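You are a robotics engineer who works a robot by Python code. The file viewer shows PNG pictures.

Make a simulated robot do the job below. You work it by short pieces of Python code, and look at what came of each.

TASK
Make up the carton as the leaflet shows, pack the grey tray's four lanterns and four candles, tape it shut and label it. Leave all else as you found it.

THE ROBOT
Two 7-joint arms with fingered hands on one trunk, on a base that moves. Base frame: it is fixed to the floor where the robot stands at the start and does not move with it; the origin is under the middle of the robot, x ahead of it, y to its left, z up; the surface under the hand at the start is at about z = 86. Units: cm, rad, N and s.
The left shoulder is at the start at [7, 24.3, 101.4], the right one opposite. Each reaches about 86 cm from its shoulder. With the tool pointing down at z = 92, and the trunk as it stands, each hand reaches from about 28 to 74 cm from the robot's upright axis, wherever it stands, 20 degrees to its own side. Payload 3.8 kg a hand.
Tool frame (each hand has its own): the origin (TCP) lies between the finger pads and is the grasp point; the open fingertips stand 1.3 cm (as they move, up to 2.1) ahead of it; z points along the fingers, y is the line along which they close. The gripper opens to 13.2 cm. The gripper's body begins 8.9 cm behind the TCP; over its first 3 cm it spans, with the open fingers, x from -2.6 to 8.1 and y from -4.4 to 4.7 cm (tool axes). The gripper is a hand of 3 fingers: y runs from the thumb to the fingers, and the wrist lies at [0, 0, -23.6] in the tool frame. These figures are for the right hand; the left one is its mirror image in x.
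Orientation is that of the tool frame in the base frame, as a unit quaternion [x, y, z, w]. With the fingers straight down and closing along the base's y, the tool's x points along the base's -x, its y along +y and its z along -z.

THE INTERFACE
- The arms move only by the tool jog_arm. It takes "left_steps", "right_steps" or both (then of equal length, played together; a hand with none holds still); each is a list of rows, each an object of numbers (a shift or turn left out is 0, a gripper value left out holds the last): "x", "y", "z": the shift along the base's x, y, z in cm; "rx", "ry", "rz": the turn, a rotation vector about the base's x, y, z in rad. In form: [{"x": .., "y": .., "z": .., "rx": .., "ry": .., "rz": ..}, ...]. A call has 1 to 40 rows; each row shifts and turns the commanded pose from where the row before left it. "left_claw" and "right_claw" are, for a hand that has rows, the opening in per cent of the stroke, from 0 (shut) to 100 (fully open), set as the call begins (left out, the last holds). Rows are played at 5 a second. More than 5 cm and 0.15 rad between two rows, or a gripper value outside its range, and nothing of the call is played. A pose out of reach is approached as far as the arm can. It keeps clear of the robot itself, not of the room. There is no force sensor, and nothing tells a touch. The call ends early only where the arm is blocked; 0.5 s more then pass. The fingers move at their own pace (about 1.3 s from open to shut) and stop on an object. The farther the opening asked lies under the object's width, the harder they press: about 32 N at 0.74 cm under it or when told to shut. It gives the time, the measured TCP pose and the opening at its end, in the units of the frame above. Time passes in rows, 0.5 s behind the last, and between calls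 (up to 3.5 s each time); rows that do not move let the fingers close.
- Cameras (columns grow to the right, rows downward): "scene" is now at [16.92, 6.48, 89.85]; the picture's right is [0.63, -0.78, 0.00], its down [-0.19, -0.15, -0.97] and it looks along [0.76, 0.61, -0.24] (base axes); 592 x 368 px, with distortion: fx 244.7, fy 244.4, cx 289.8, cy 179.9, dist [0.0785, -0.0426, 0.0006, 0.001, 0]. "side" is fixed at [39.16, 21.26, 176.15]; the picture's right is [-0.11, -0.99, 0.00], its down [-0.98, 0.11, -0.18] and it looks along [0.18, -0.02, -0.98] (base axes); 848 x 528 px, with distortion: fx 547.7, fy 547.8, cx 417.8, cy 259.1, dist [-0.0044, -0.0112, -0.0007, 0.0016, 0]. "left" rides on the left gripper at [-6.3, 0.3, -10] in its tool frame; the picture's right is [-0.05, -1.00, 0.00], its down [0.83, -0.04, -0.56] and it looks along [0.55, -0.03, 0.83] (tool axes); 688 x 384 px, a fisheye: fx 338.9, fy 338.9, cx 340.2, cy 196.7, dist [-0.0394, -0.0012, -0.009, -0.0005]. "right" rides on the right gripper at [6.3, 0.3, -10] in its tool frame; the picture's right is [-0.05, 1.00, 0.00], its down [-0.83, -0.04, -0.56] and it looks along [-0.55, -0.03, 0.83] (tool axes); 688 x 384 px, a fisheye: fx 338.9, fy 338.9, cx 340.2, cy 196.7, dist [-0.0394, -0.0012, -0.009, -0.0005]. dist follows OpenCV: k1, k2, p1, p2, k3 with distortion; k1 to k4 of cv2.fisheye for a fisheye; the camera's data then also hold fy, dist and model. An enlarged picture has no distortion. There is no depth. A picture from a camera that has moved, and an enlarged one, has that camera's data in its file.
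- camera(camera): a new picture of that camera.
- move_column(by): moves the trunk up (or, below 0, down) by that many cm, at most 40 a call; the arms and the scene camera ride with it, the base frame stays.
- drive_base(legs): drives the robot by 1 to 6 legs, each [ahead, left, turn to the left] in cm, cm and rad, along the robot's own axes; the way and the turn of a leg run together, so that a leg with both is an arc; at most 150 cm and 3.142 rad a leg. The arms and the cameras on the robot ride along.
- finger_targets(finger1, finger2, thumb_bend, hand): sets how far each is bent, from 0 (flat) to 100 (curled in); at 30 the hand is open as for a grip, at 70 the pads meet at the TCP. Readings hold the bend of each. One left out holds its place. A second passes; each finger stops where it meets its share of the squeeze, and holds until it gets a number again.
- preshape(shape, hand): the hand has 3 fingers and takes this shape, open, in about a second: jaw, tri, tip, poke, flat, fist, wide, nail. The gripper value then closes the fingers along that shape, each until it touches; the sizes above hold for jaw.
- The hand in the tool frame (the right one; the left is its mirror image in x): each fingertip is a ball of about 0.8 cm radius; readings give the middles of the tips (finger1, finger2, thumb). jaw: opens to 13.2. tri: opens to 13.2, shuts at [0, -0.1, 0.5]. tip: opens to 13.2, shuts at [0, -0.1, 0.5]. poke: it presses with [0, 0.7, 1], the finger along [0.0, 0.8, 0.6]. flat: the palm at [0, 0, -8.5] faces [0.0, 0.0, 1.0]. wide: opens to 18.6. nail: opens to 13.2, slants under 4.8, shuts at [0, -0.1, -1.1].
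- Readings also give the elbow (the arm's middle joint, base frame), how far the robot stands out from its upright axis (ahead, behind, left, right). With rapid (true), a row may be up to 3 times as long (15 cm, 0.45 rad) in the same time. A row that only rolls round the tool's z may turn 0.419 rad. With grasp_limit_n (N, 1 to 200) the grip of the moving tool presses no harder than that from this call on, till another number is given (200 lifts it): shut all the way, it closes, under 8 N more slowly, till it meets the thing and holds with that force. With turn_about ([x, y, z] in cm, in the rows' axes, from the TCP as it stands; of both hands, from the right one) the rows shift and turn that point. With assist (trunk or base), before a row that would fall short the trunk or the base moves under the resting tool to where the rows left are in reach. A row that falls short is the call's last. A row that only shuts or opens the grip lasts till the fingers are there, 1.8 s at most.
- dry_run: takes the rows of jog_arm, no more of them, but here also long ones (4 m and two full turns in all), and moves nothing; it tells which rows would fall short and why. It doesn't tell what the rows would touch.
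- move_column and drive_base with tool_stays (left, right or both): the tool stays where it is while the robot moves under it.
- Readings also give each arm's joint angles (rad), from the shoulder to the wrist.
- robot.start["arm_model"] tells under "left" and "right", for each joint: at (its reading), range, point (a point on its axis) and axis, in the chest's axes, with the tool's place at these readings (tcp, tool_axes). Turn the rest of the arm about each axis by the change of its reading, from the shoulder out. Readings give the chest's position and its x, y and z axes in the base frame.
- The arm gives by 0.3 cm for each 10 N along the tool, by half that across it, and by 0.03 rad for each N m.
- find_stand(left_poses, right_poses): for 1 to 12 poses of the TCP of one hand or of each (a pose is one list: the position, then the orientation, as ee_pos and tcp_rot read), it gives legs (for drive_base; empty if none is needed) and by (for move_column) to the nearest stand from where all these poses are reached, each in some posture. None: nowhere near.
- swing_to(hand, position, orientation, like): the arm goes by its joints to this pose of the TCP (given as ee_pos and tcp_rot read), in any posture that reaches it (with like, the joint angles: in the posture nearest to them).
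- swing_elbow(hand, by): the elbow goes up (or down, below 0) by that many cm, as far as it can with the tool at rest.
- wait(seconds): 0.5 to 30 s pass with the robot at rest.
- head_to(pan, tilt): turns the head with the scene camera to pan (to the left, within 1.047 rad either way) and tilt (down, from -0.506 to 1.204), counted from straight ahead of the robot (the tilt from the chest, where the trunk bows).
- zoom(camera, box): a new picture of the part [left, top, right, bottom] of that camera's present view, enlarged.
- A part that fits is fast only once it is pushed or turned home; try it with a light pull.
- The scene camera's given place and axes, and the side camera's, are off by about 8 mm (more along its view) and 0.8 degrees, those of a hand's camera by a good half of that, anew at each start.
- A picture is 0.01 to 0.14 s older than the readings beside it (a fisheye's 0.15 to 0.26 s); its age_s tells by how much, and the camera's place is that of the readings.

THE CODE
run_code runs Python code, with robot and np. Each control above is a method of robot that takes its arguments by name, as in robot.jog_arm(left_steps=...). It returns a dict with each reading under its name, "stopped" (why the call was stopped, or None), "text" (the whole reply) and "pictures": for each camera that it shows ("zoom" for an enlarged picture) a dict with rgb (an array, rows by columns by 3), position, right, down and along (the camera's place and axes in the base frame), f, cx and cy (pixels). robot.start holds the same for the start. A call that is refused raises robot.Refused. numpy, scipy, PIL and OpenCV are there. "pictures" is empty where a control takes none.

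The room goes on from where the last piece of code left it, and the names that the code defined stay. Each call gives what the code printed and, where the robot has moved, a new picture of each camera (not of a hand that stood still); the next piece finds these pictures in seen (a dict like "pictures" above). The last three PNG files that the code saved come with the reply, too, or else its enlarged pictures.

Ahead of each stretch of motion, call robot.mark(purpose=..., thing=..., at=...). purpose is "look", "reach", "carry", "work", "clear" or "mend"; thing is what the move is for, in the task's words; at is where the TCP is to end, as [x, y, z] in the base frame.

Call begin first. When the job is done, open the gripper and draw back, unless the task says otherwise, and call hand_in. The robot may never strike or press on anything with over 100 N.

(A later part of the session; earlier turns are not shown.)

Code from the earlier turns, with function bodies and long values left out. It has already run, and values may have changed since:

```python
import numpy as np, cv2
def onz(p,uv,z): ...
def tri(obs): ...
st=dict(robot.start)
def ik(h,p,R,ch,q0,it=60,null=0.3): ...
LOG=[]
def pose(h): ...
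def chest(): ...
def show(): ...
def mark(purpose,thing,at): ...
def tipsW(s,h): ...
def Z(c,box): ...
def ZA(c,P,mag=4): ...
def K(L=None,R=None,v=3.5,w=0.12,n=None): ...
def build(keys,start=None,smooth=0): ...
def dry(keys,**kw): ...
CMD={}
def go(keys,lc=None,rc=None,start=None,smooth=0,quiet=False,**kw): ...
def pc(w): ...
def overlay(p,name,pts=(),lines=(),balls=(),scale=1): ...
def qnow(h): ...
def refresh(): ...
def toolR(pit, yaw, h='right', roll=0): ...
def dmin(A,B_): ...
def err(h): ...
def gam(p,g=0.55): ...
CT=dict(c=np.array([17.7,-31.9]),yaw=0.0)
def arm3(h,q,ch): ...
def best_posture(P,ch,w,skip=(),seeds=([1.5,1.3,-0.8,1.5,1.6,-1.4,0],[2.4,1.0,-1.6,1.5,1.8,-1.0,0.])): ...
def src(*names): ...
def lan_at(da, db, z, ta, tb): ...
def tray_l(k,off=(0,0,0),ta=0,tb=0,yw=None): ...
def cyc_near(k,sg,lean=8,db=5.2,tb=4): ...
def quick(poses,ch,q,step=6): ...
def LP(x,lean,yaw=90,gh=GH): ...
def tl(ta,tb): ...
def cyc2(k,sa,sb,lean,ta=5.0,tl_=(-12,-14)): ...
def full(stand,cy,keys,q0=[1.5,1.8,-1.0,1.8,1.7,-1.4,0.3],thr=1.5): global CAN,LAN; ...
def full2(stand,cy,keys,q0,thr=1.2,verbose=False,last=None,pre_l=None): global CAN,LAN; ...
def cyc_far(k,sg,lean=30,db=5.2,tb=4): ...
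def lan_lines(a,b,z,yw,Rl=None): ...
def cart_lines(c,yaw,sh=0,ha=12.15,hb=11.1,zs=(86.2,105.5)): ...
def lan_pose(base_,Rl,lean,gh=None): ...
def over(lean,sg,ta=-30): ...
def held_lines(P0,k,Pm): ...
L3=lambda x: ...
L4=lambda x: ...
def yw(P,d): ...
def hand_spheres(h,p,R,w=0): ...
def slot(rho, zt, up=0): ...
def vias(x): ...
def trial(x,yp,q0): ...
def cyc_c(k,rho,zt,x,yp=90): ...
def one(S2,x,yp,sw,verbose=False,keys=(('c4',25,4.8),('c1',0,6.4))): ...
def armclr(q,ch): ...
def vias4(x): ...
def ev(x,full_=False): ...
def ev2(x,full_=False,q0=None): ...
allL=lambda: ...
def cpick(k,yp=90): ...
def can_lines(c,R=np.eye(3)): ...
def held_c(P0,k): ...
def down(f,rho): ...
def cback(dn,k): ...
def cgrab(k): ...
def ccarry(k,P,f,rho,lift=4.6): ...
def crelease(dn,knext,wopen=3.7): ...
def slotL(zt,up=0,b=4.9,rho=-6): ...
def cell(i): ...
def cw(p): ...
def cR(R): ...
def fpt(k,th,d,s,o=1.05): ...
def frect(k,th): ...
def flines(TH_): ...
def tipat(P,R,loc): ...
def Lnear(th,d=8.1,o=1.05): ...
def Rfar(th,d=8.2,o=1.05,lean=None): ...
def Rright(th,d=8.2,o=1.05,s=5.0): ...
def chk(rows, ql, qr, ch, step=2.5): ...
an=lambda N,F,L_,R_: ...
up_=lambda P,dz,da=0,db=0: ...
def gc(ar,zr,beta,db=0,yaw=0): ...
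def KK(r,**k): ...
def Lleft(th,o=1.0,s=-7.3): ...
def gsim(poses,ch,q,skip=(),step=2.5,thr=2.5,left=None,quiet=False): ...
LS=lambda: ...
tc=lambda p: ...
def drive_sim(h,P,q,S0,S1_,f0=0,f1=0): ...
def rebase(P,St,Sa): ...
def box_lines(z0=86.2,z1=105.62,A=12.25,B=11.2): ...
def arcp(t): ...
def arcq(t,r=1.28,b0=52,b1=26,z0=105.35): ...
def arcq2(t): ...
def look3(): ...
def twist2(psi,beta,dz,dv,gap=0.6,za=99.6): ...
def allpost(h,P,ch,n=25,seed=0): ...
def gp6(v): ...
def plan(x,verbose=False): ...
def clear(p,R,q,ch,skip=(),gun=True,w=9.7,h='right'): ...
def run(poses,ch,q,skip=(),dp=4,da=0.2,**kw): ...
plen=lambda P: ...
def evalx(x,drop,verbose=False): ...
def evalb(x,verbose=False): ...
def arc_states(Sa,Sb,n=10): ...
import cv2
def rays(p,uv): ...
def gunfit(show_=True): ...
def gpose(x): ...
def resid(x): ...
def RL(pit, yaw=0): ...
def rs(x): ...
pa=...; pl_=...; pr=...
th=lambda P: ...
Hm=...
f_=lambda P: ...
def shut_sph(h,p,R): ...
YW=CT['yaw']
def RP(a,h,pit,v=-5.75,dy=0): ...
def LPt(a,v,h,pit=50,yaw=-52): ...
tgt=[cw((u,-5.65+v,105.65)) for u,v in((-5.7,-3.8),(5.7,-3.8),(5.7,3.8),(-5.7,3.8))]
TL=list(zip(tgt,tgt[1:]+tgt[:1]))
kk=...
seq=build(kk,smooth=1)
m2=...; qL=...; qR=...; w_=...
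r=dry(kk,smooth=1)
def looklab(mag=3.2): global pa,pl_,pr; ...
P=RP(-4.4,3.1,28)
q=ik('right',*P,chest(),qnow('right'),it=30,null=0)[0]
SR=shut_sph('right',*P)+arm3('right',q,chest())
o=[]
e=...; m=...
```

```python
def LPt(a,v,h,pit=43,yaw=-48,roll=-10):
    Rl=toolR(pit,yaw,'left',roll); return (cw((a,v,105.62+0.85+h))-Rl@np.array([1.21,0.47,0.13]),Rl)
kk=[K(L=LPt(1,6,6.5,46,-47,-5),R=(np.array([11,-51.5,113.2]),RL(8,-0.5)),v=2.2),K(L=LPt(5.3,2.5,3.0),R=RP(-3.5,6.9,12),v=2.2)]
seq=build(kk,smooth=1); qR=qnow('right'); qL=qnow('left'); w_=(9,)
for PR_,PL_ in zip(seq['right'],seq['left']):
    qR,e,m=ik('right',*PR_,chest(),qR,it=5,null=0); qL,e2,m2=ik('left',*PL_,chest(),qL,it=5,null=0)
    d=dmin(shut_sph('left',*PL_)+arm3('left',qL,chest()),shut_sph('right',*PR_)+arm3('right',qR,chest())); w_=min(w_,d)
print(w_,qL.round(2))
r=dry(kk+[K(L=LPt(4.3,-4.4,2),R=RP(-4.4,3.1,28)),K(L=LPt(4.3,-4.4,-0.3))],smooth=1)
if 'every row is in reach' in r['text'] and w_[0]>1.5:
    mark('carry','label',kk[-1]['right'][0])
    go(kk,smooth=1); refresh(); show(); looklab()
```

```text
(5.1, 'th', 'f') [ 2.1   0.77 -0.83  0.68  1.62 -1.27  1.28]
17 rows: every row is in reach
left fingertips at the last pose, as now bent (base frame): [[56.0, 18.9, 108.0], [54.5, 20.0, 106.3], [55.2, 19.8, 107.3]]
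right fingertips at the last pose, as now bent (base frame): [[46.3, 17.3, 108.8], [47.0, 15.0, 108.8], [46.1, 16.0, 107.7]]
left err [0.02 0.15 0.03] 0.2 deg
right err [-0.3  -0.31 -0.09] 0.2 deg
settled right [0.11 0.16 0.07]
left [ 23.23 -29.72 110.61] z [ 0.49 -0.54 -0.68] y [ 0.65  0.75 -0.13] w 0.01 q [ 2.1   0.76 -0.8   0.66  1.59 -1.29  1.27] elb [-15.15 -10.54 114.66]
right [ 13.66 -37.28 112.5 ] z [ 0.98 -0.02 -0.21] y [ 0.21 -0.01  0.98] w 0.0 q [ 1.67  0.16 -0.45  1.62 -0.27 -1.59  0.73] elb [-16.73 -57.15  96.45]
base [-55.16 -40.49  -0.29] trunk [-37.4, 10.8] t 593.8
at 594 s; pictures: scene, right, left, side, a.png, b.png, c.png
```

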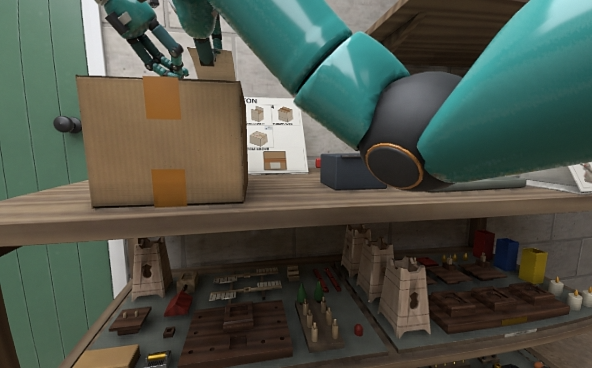

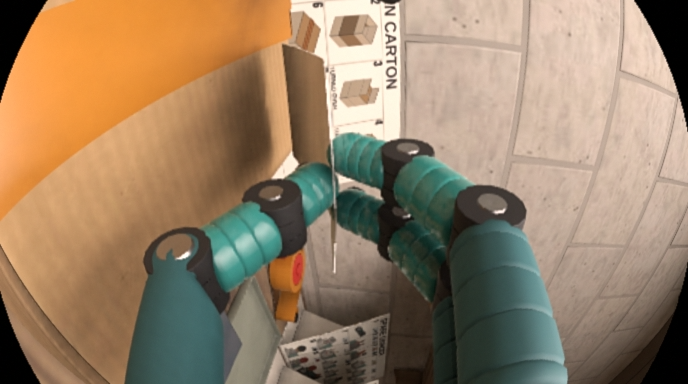

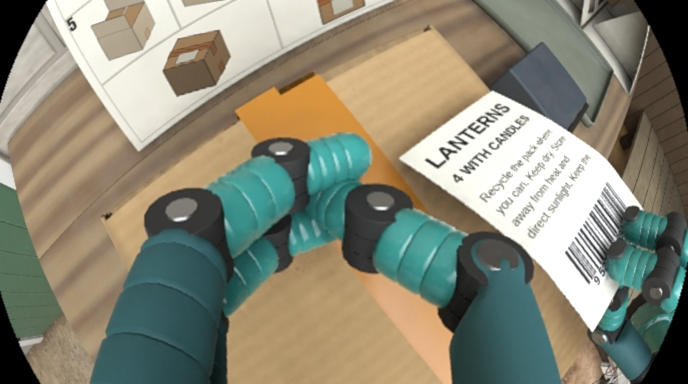

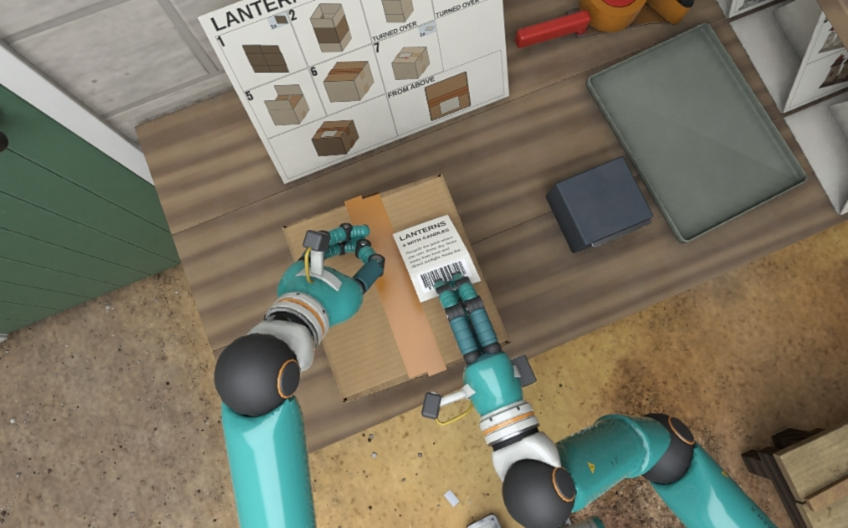

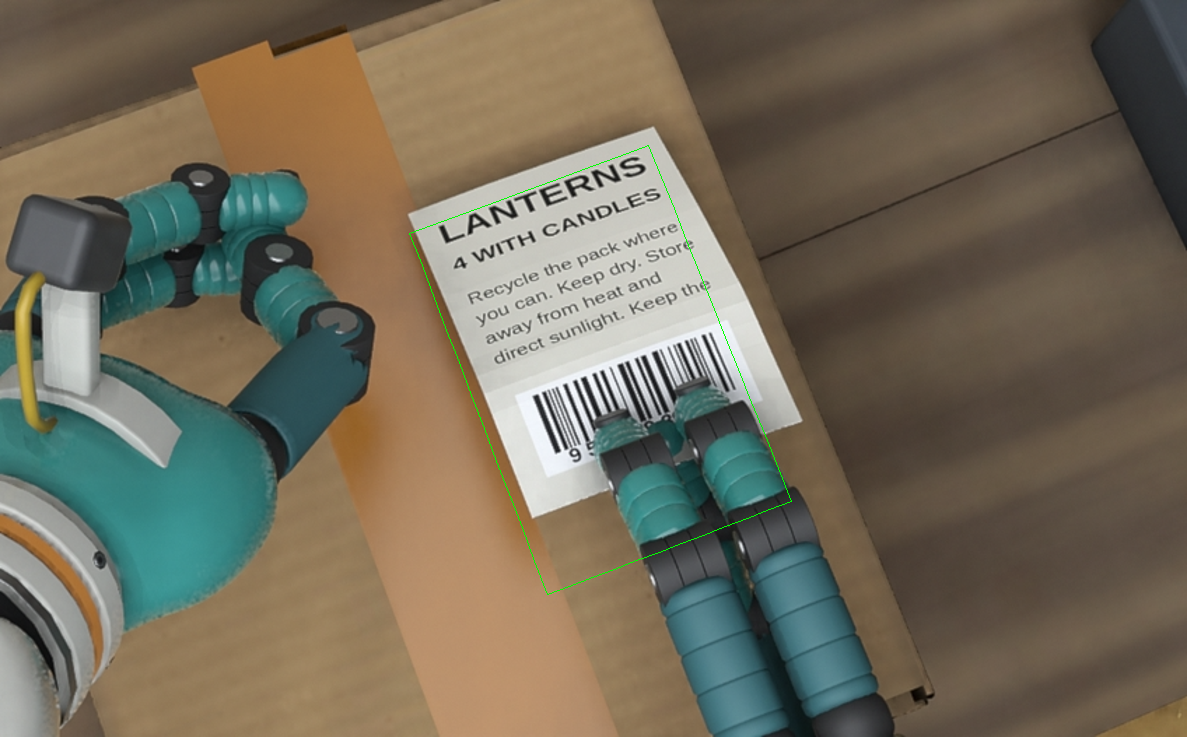

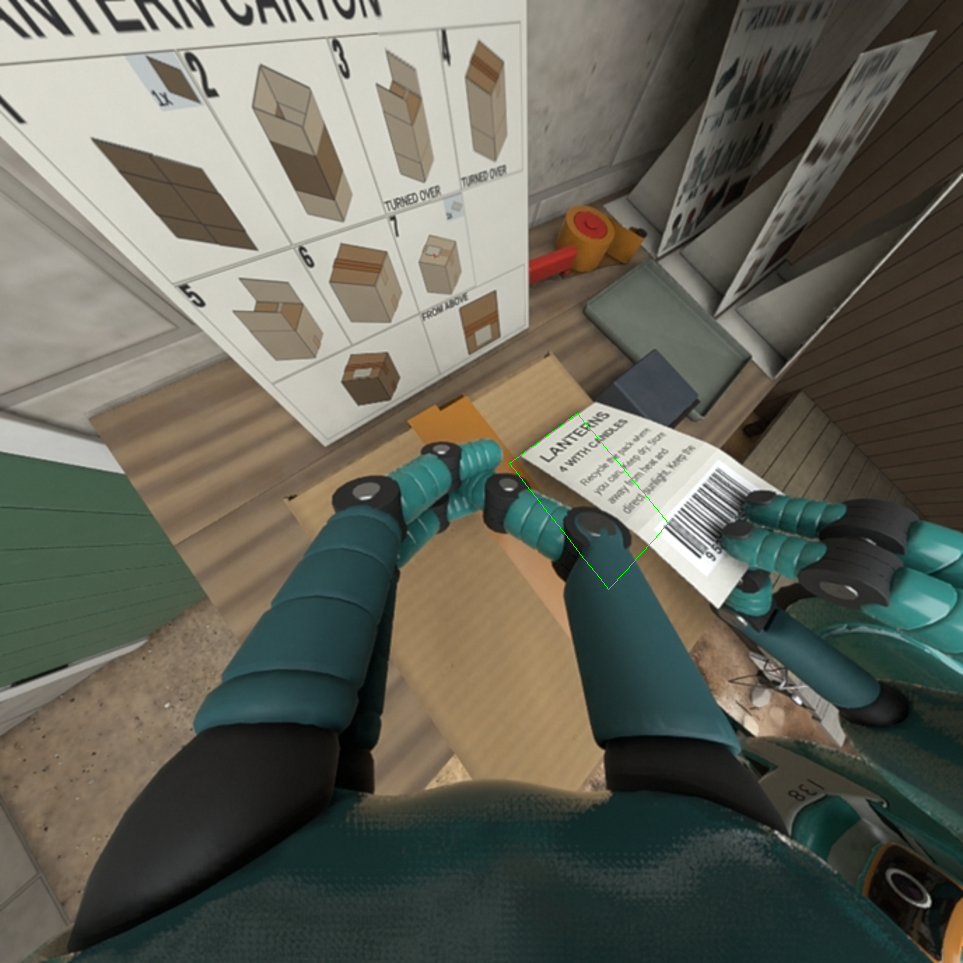

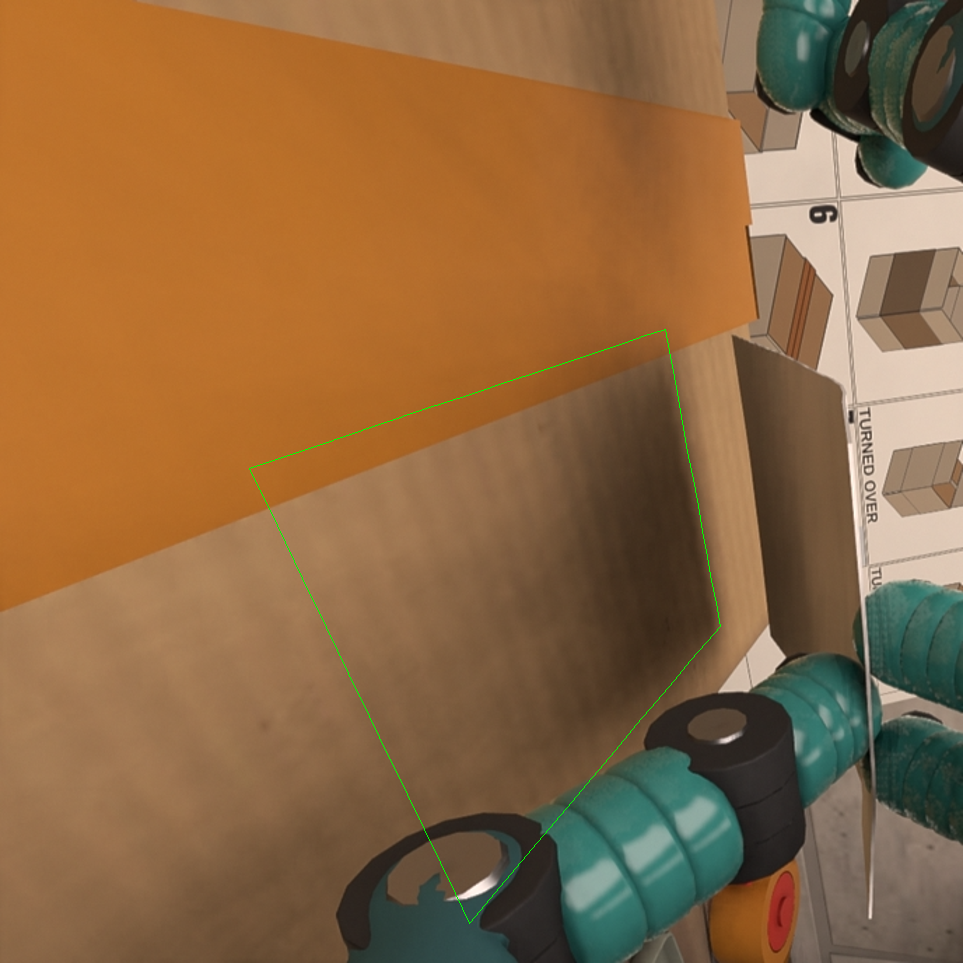

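```python
s_=1.4
for n,obs in dict(farL=[(pa,(408,214)),(pl_,(521,457)),(pr,(732,335))],farR=[(pa,(655,127)),(pl_,(598,402)),(pr,(771,636))],nearL=[(pa,(532,517)),(pl_,(721,603))],nearR=[(pa,(802,421)),(pr,(871,918))]).items():
    P,e=tri([(c,np.array(u)/s_) for c,u in obs]); print(n,tc(P).round(2),e)
print(tc(pose('right')[0]))
for uv,z in(((408,214),107.35),((655,127),107.35),((532,517),112.6),((802,421),112.6)): print(tc(onz(pa,np.array(uv)/s_,z)).round(2))
```

```text
farL [  5.67  -2.   107.35] [0.22, 0.19, 0.07]
farR [  5.53  -9.64 107.41] [0.24, 0.28, 0.2]
nearL [ -4.12  -1.91 113.25] [0.04, 0.04]
nearR [ -4.28  -9.57 112.32] [0.09, 0.09]
[ -3.69  -5.9  112.5 ]
[  5.89  -1.93 107.35]
[  5.78  -9.57 107.35]
[ -4.08  -1.91 112.6 ]
[ -4.24  -9.47 112.6 ]
at 594 s; pictures: none, as the robot has not moved
```

```python
kk=[K(R=RP(-3.68,5.15,12,-5.75),v=0.7),K(R=RP(-4.2,4.0,20,-5.75),n=3),K(R=RP(-4.52,3.0,28,-5.75),n=3)]
mark('carry','label',kk[-1]['right'][0])
go(kk); refresh(); print(tc(pose('right')[0]))
pa=ZA('side',cw((0,-5.5,105.6)),3.2); overlay(pa,'a.png',lines=TL,scale=1.4)
pl_=Z('left',[360,60,688,384]); overlay(pl_,'b.png',lines=TL,scale=1.4)
pr=ZA('right',cw((0,-5.6,106.5)),2.4); overlay(pr,'c.png',lines=TL,scale=1.4)
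```

```text
right err [-0.18 -0.08 -0.25] 0.2 deg
settled right [0.2  0.07 0.25]
[ -4.5   -5.75 108.62]
at 596 s; pictures: scene, right, side, a.png, b.png, c.png
```

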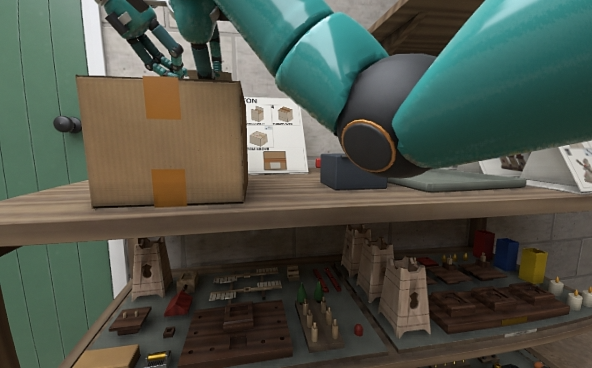

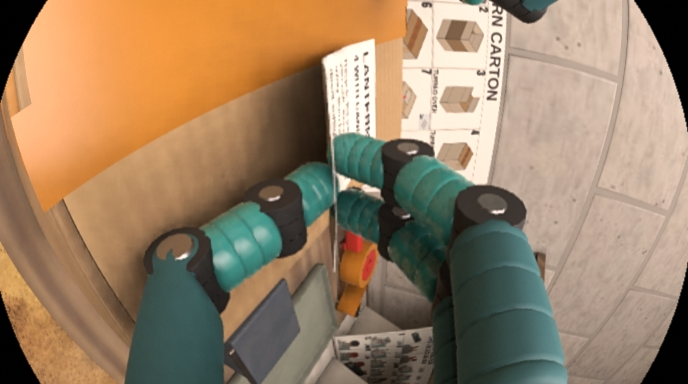

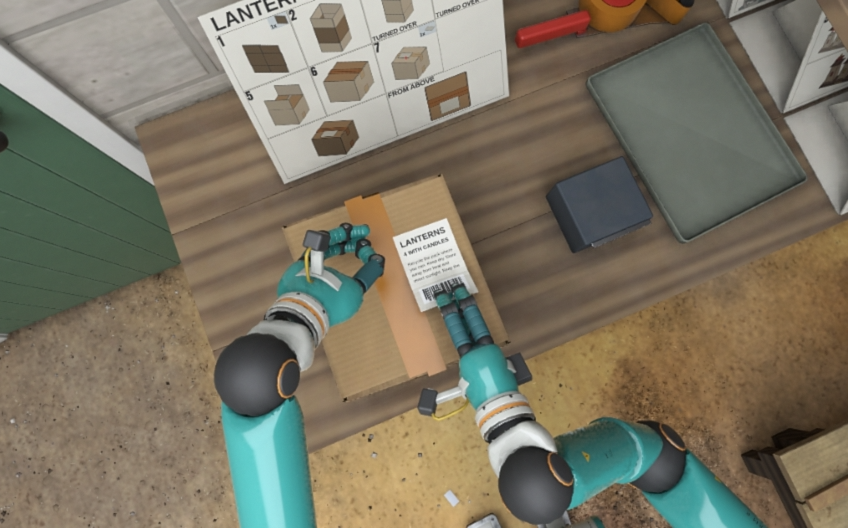

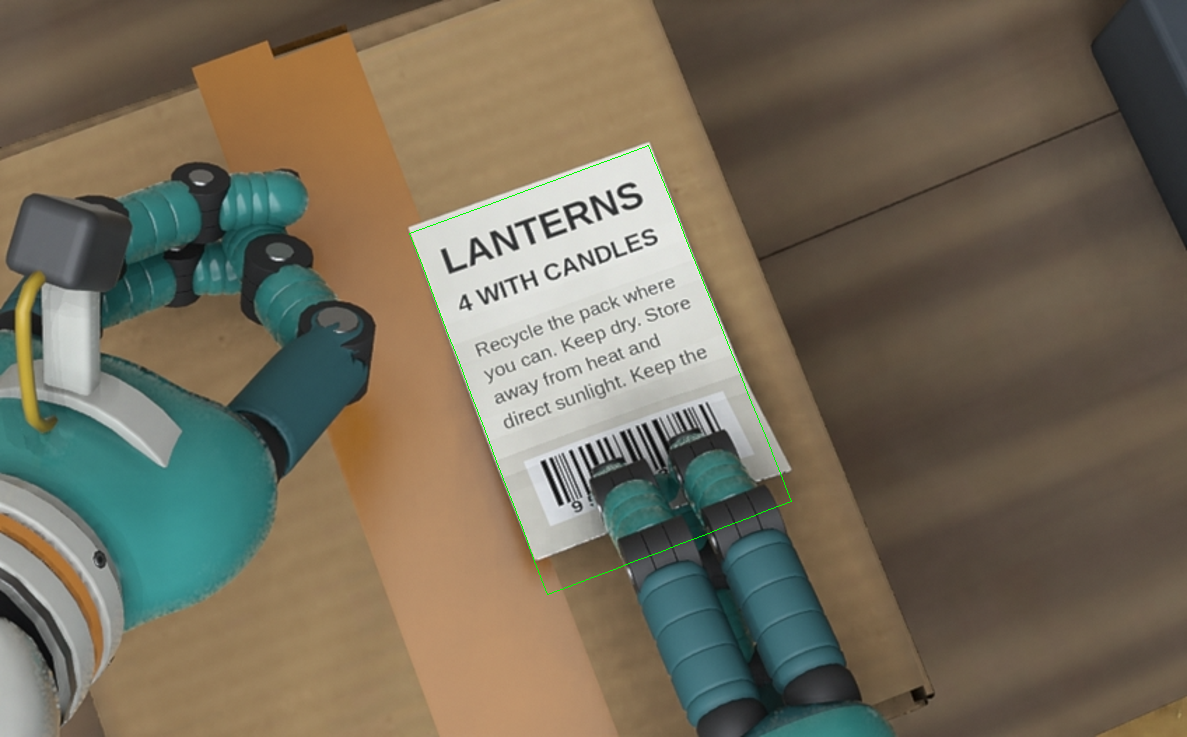

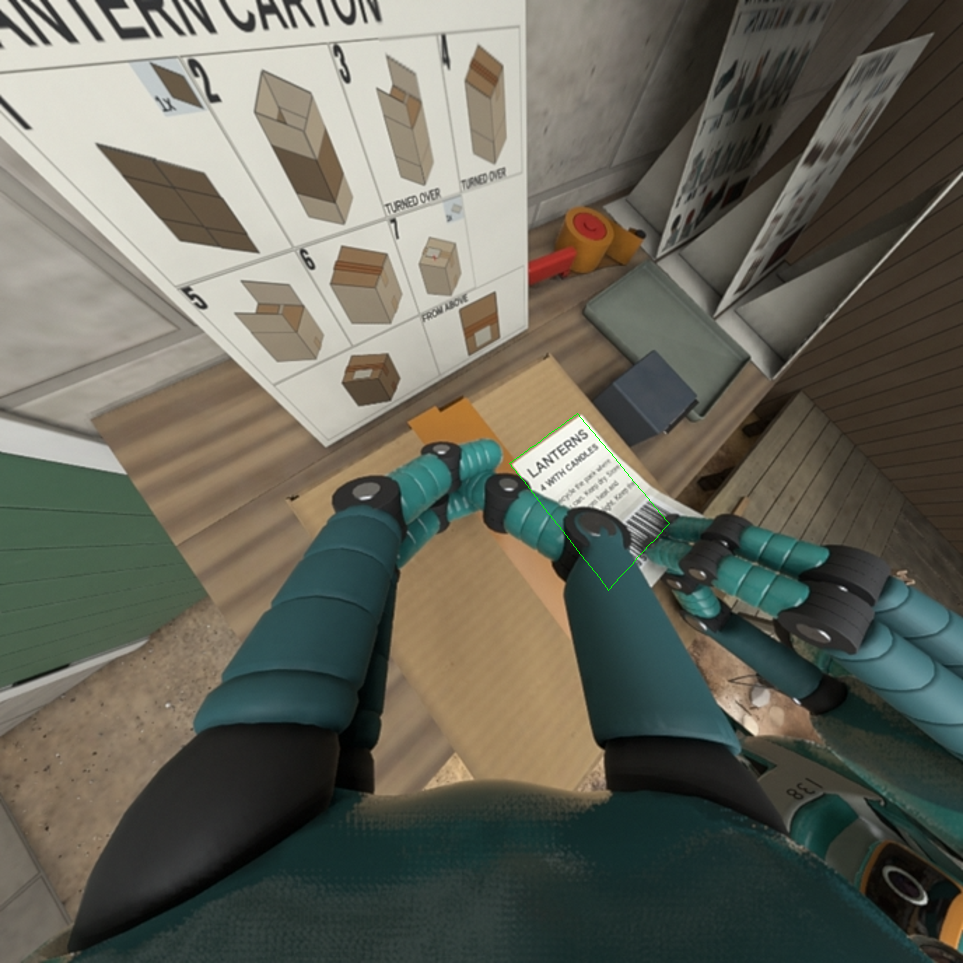

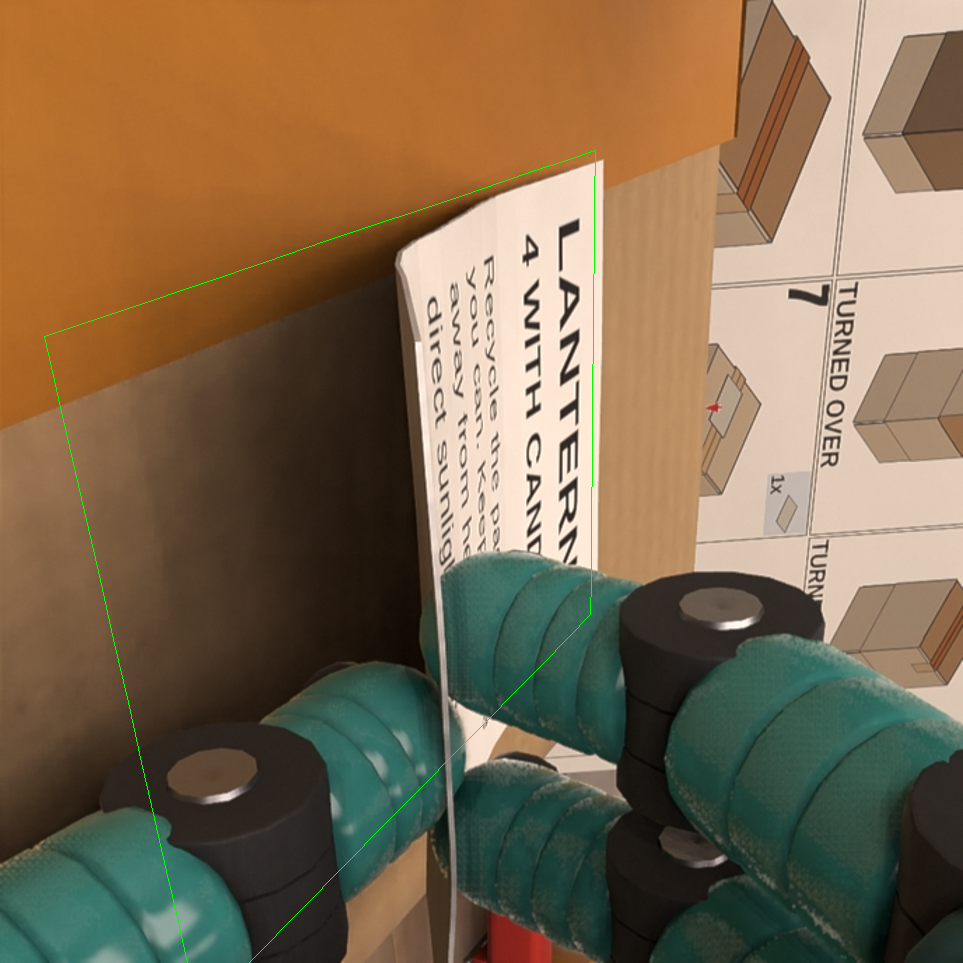

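```python
kk=[K(L=LPt(4.6,-3.8,1.8),v=2.0),K(L=LPt(4.2,-5.0,0.5),v=1.0),K(L=LPt(4.2,-5.0,-0.35),v=0.45)]
SR=shut_sph('right',*pose('right')); print([dmin(shut_sph('left',*k['left']),SR) for k in kk])
mark('work','press the label down',kk[-1]['left'][0])
go(kk); refresh(); print('left err',err('left'),st['left_fingertips'])
pr=ZA('right',cw((2,-5.6,106.5)),2.6); overlay(pr,'c.png',lines=TL,scale=1.4)
pa=ZA('side',cw((0,-5.5,105.6)),3.2); overlay(pa,'a.png',lines=TL,scale=1.4)
```

```text
[(3.3, 'th', 'f'), (2.0, 'palm', 'f'), (1.8, 'palm', 'f')]
left err [0.01 0.01 0.28] 0.3 deg
settled right [0.14 0.08 0.13]
left err [0.03 0.06 0.28] [[-1.11, 0.0, 0.28], [1.21, 0.47, 0.13], [-0.02, 0.53, -0.11]]
at 598 s; pictures: scene, left, side, c.png, a.png
```

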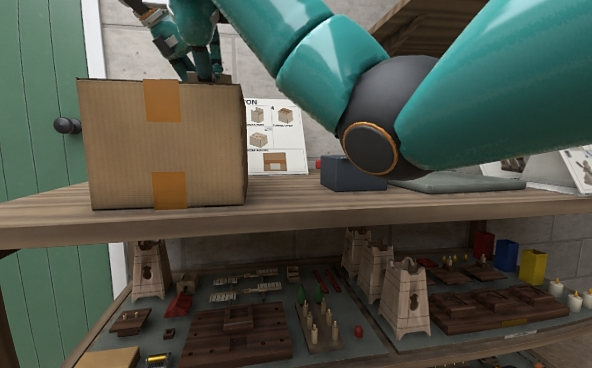

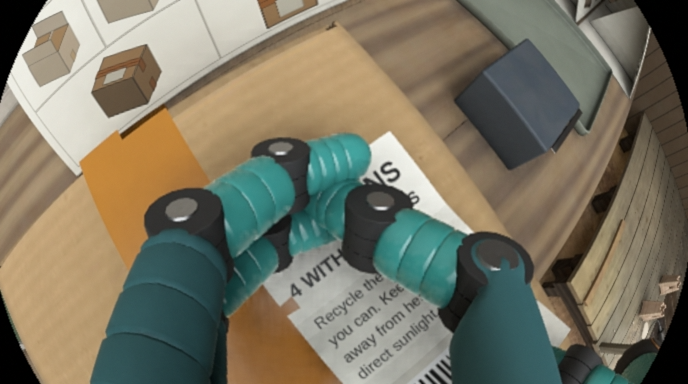

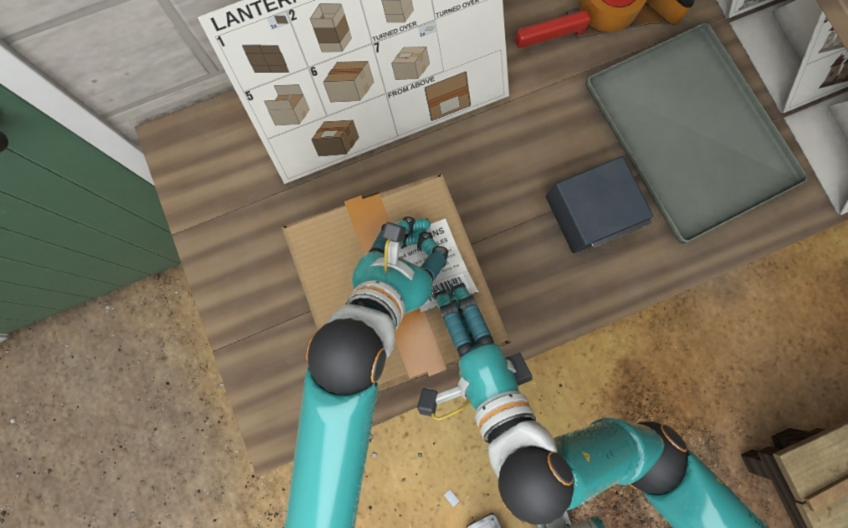

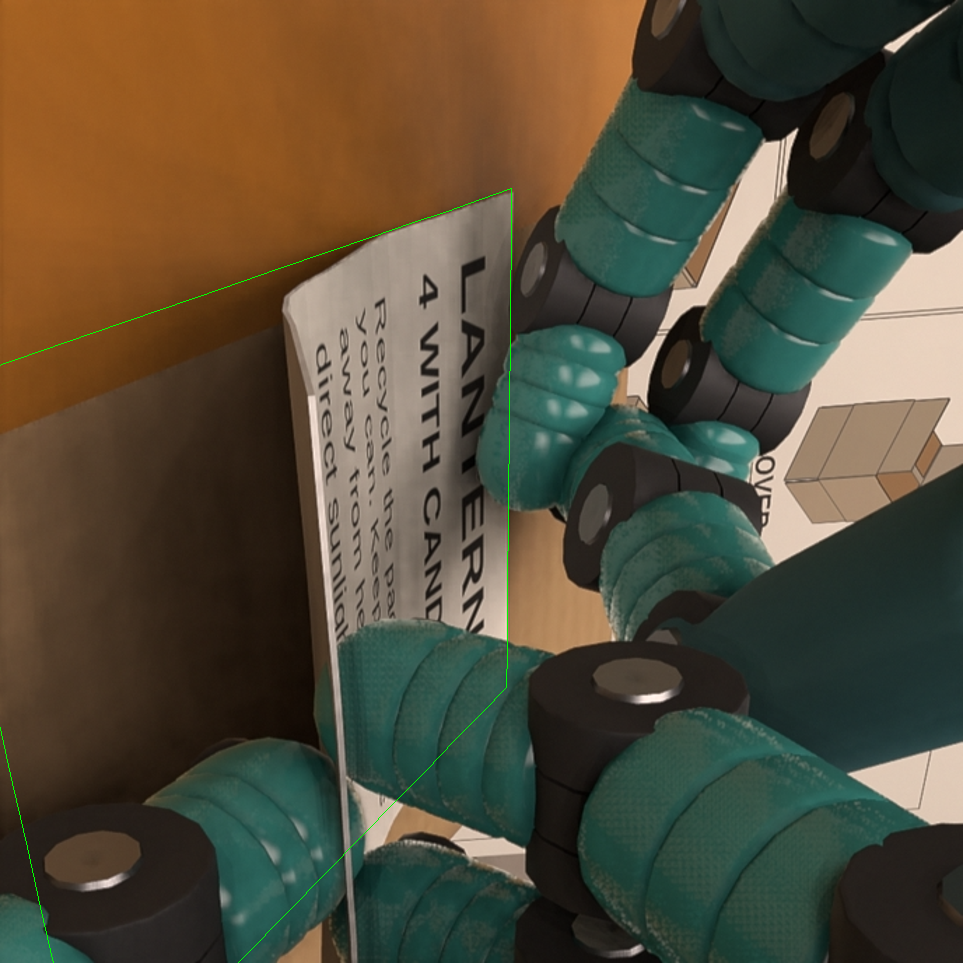

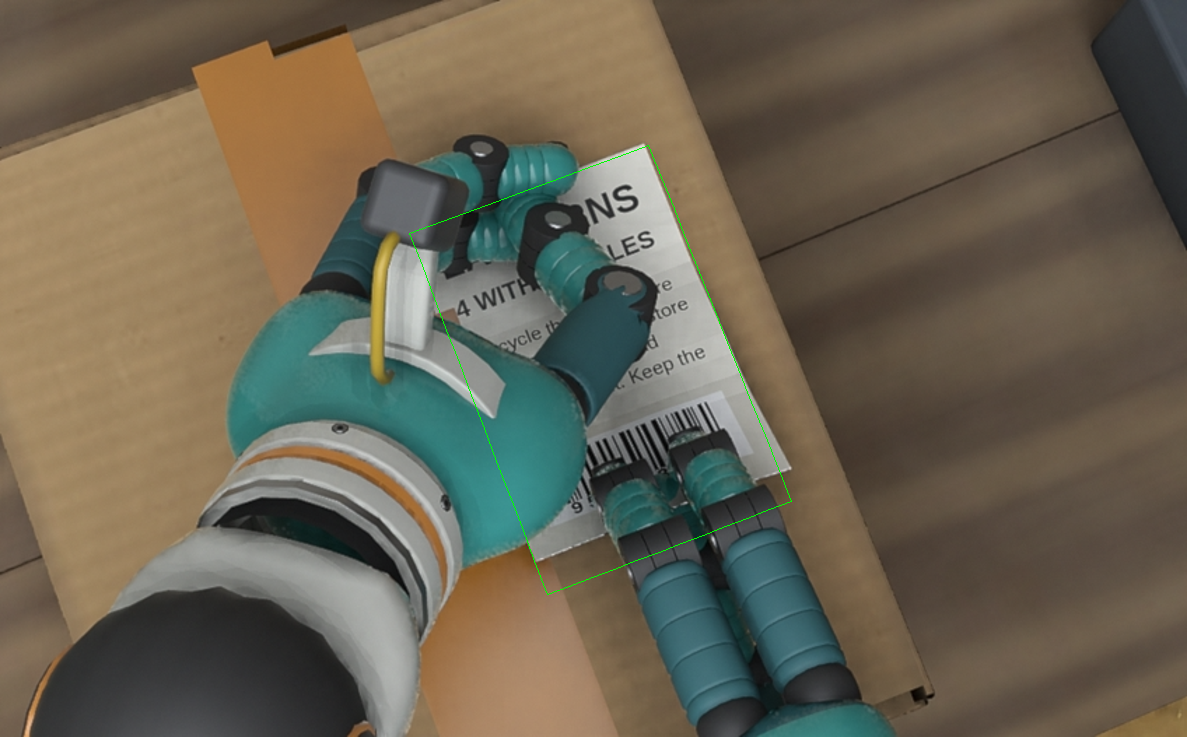

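```python
Pr=CMD['right']; Q1=(Pr[0]-Pr[1][:,2]*2.8+[0,0,-0.2],Pr[1]); Q2=(Pr[0]+[-11,-7,4.0],RL(20,YW))
r=dry([K(R=Q1,v=1.0),K(R=Q2,v=2.5)],start=CMD.copy())
mark('clear','label',Q2[0])
go([K(R=Pr,n=1)],rc=pc(1.5),start=CMD.copy(),grasp_limit_n=200)
go([K(R=Q1,v=0.9)],start=CMD.copy()); refresh()
pr=ZA('right',cw((-2,-5.6,106.5)),2.2); overlay(pr,'c.png',lines=TL,scale=1.4)
pa=ZA('side',cw((0,-5.5,105.6)),3.2); overlay(pa,'a.png',lines=TL,scale=1.4); print(err('left'))
```

```text
8 rows: every row is in reach
right fingertips at the last pose, as now bent (base frame): [[37.8, 7.7, 112.8], [38.5, 5.5, 112.8], [37.5, 6.4, 111.7]]
right err [-0.04  0.04  0.  ] 0.4 deg
right err [-0.32 -0.05 -0.23] 0.3 deg
settled right [ 0.22 -0.03  0.02]
[-0.04  0.03  0.14]
at 601 s; pictures: scene, right, side, c.png, a.png
```

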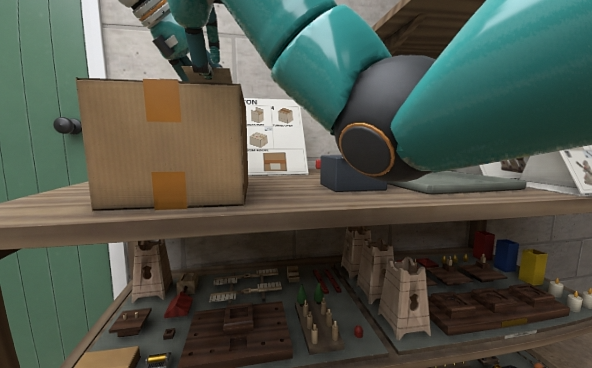

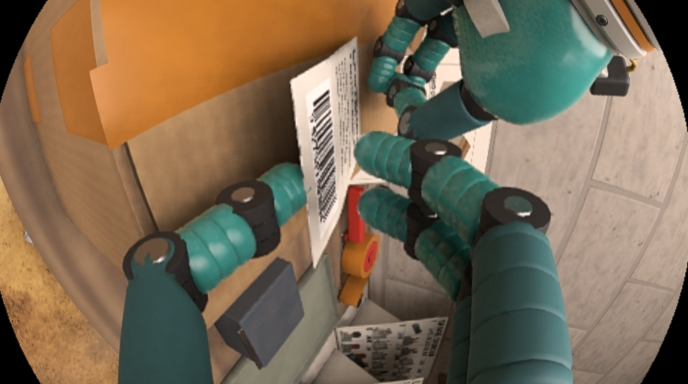

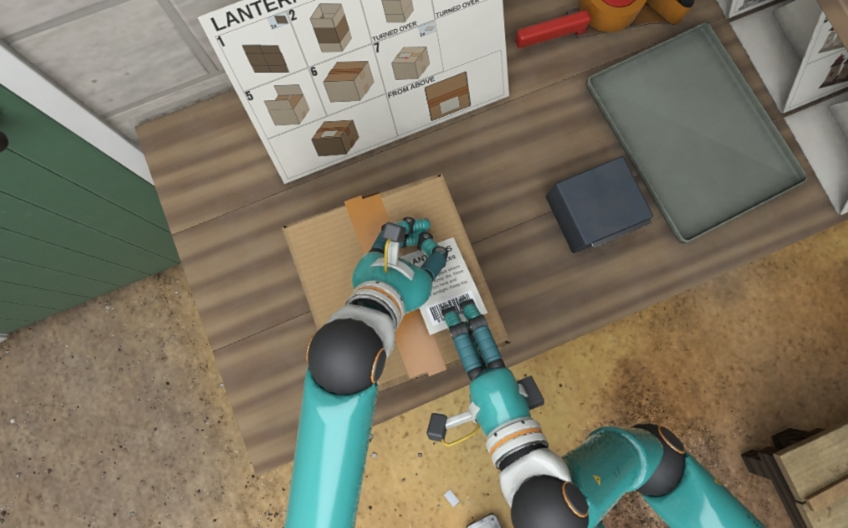

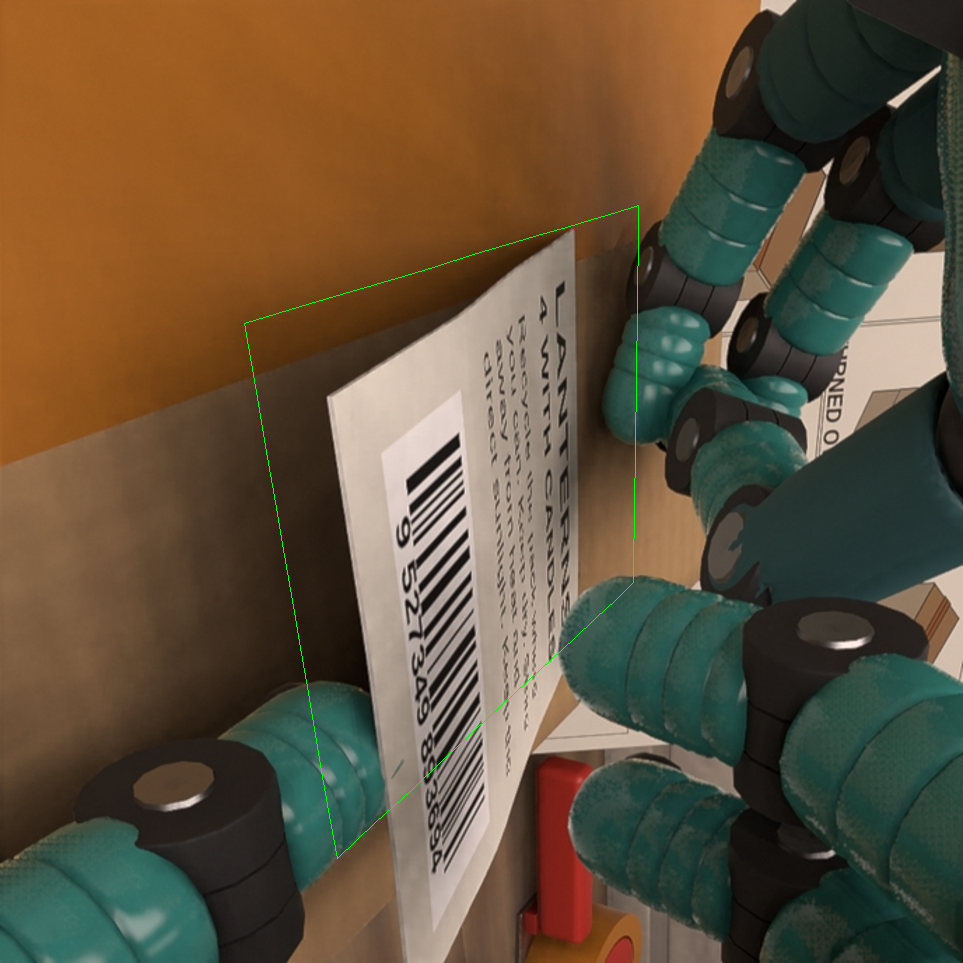

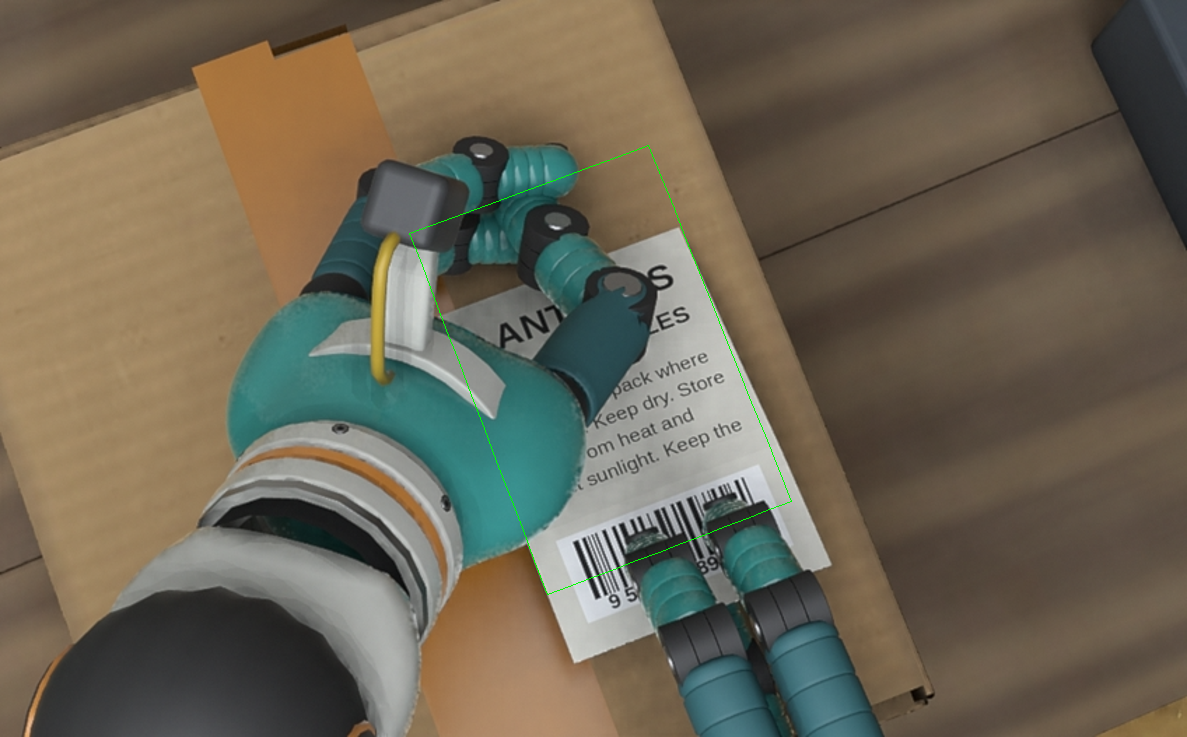

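```python
show(); print(st['right_fingertips'],[tc(t).round(2) for t in tipsW(st,'right')],[tc(t).round(2) for t in tipsW(st,'left')],tc(CMD['left'][0]),tc(pose('left')[0]))
p1=Z('right',[255,130,375,250]); gam(p1,0.8).save('a.png')
p2=Z('right',[330,30,430,130]); gam(p2,0.7).save('b.png')
p3=Z('scene',[165,45,245,95]); gam(p3,0.7).resize((1184,746)).save('c.png')
print(LOG[-1])
```

```text
left [ 21.86 -37.27 107.28] z [ 0.49 -0.54 -0.68] y [ 0.65  0.75 -0.13] w 0.01 q [ 2.03  0.7  -0.85  0.86  1.52 -1.18  1.49] elb [-14.3  -11.56 112.44]
right [ 10.26 -37.15 109.52] z [ 0.88 -0.02 -0.47] y [ 0.47 -0.01  0.88] w 1.74 q [ 1.7   0.09 -0.36  1.62 -0.15 -1.86  0.66] elb [-17.03 -54.86  97.95]
base [-55.16 -40.49  -0.29] trunk [-37.4, 10.8] t 600.7
[[1.17, 1.47, 0.49], [-1.17, 1.58, 0.61], [0.01, -1.82, 0.42]] [array([ -5.97,  -4.66, 110.58]), array([ -5.81,  -7.  , 110.62]), array([ -7.59,  -5.83, 107.72])] [array([  5.3 ,  -6.26, 107.89]), array([  4.16,  -4.99, 106.29]), array([  4.8 ,  -5.25, 107.3 ])] [  4.55  -5.74 107.14] [  4.51  -5.7  107.28]
time_s: 600.7
left_ee_pos: [54.98, 18.63, 107.29]
left_tcp_rot: [0.173, 0.9, -0.142, 0.374]
left_width: 0.01
left_shape: jaw
left_bend: [74.0, 73.0, 74.0]
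left_fingertips: [[-1.11, 0.0, 0.28], [1.18, 0.45, 0.12], [-0.02, 0.53, -0.11]]
left_joint angles: [2.03, 0.703, -0.85, 0.86, 1.525, -1.176, 1.485]
left_elbow: [13.07, 33.23, 112.44]
right_ee_pos: [43.54, 15.42, 109.5]
right_tcp_rot: [0.523, 0.681, 0.406, 0.313]
right_width: 1.74
right_shape: jaw
right_bend: [66.0, 65.0, 64.0]
right_fingertips: [[1.17, 1.47, 0.49], [-1.17, 1.58, 0.61], [0.01, -1.82, 0.42]]
right_joint angles: [1.703, 0.087, -0.361, 1.625, -0.148, -1.857, 0.66]
right_elbow: [22.45, -9.13, 97.95]
right joints allow a turn about the tool's z of: [2.793, -4.712]
trunk travel left (down, up): [-37.4, 10.8]
robot x, y, heading: [-18.17, -5.9, 0.276]
stands out: [79.6, 28.0, 36.8, 31.5]
chest position: [-14.06, -4.81, 107.66]
chest axes: [[0.8603, 0.2442, -0.4476], [-0.2731, 0.962, 0.0], [0.4306, 0.1222, 0.8942]]
head pan, tilt: [-0.15, 0.15]
at 601 s; pictures: a.png, b.png, c.png
```

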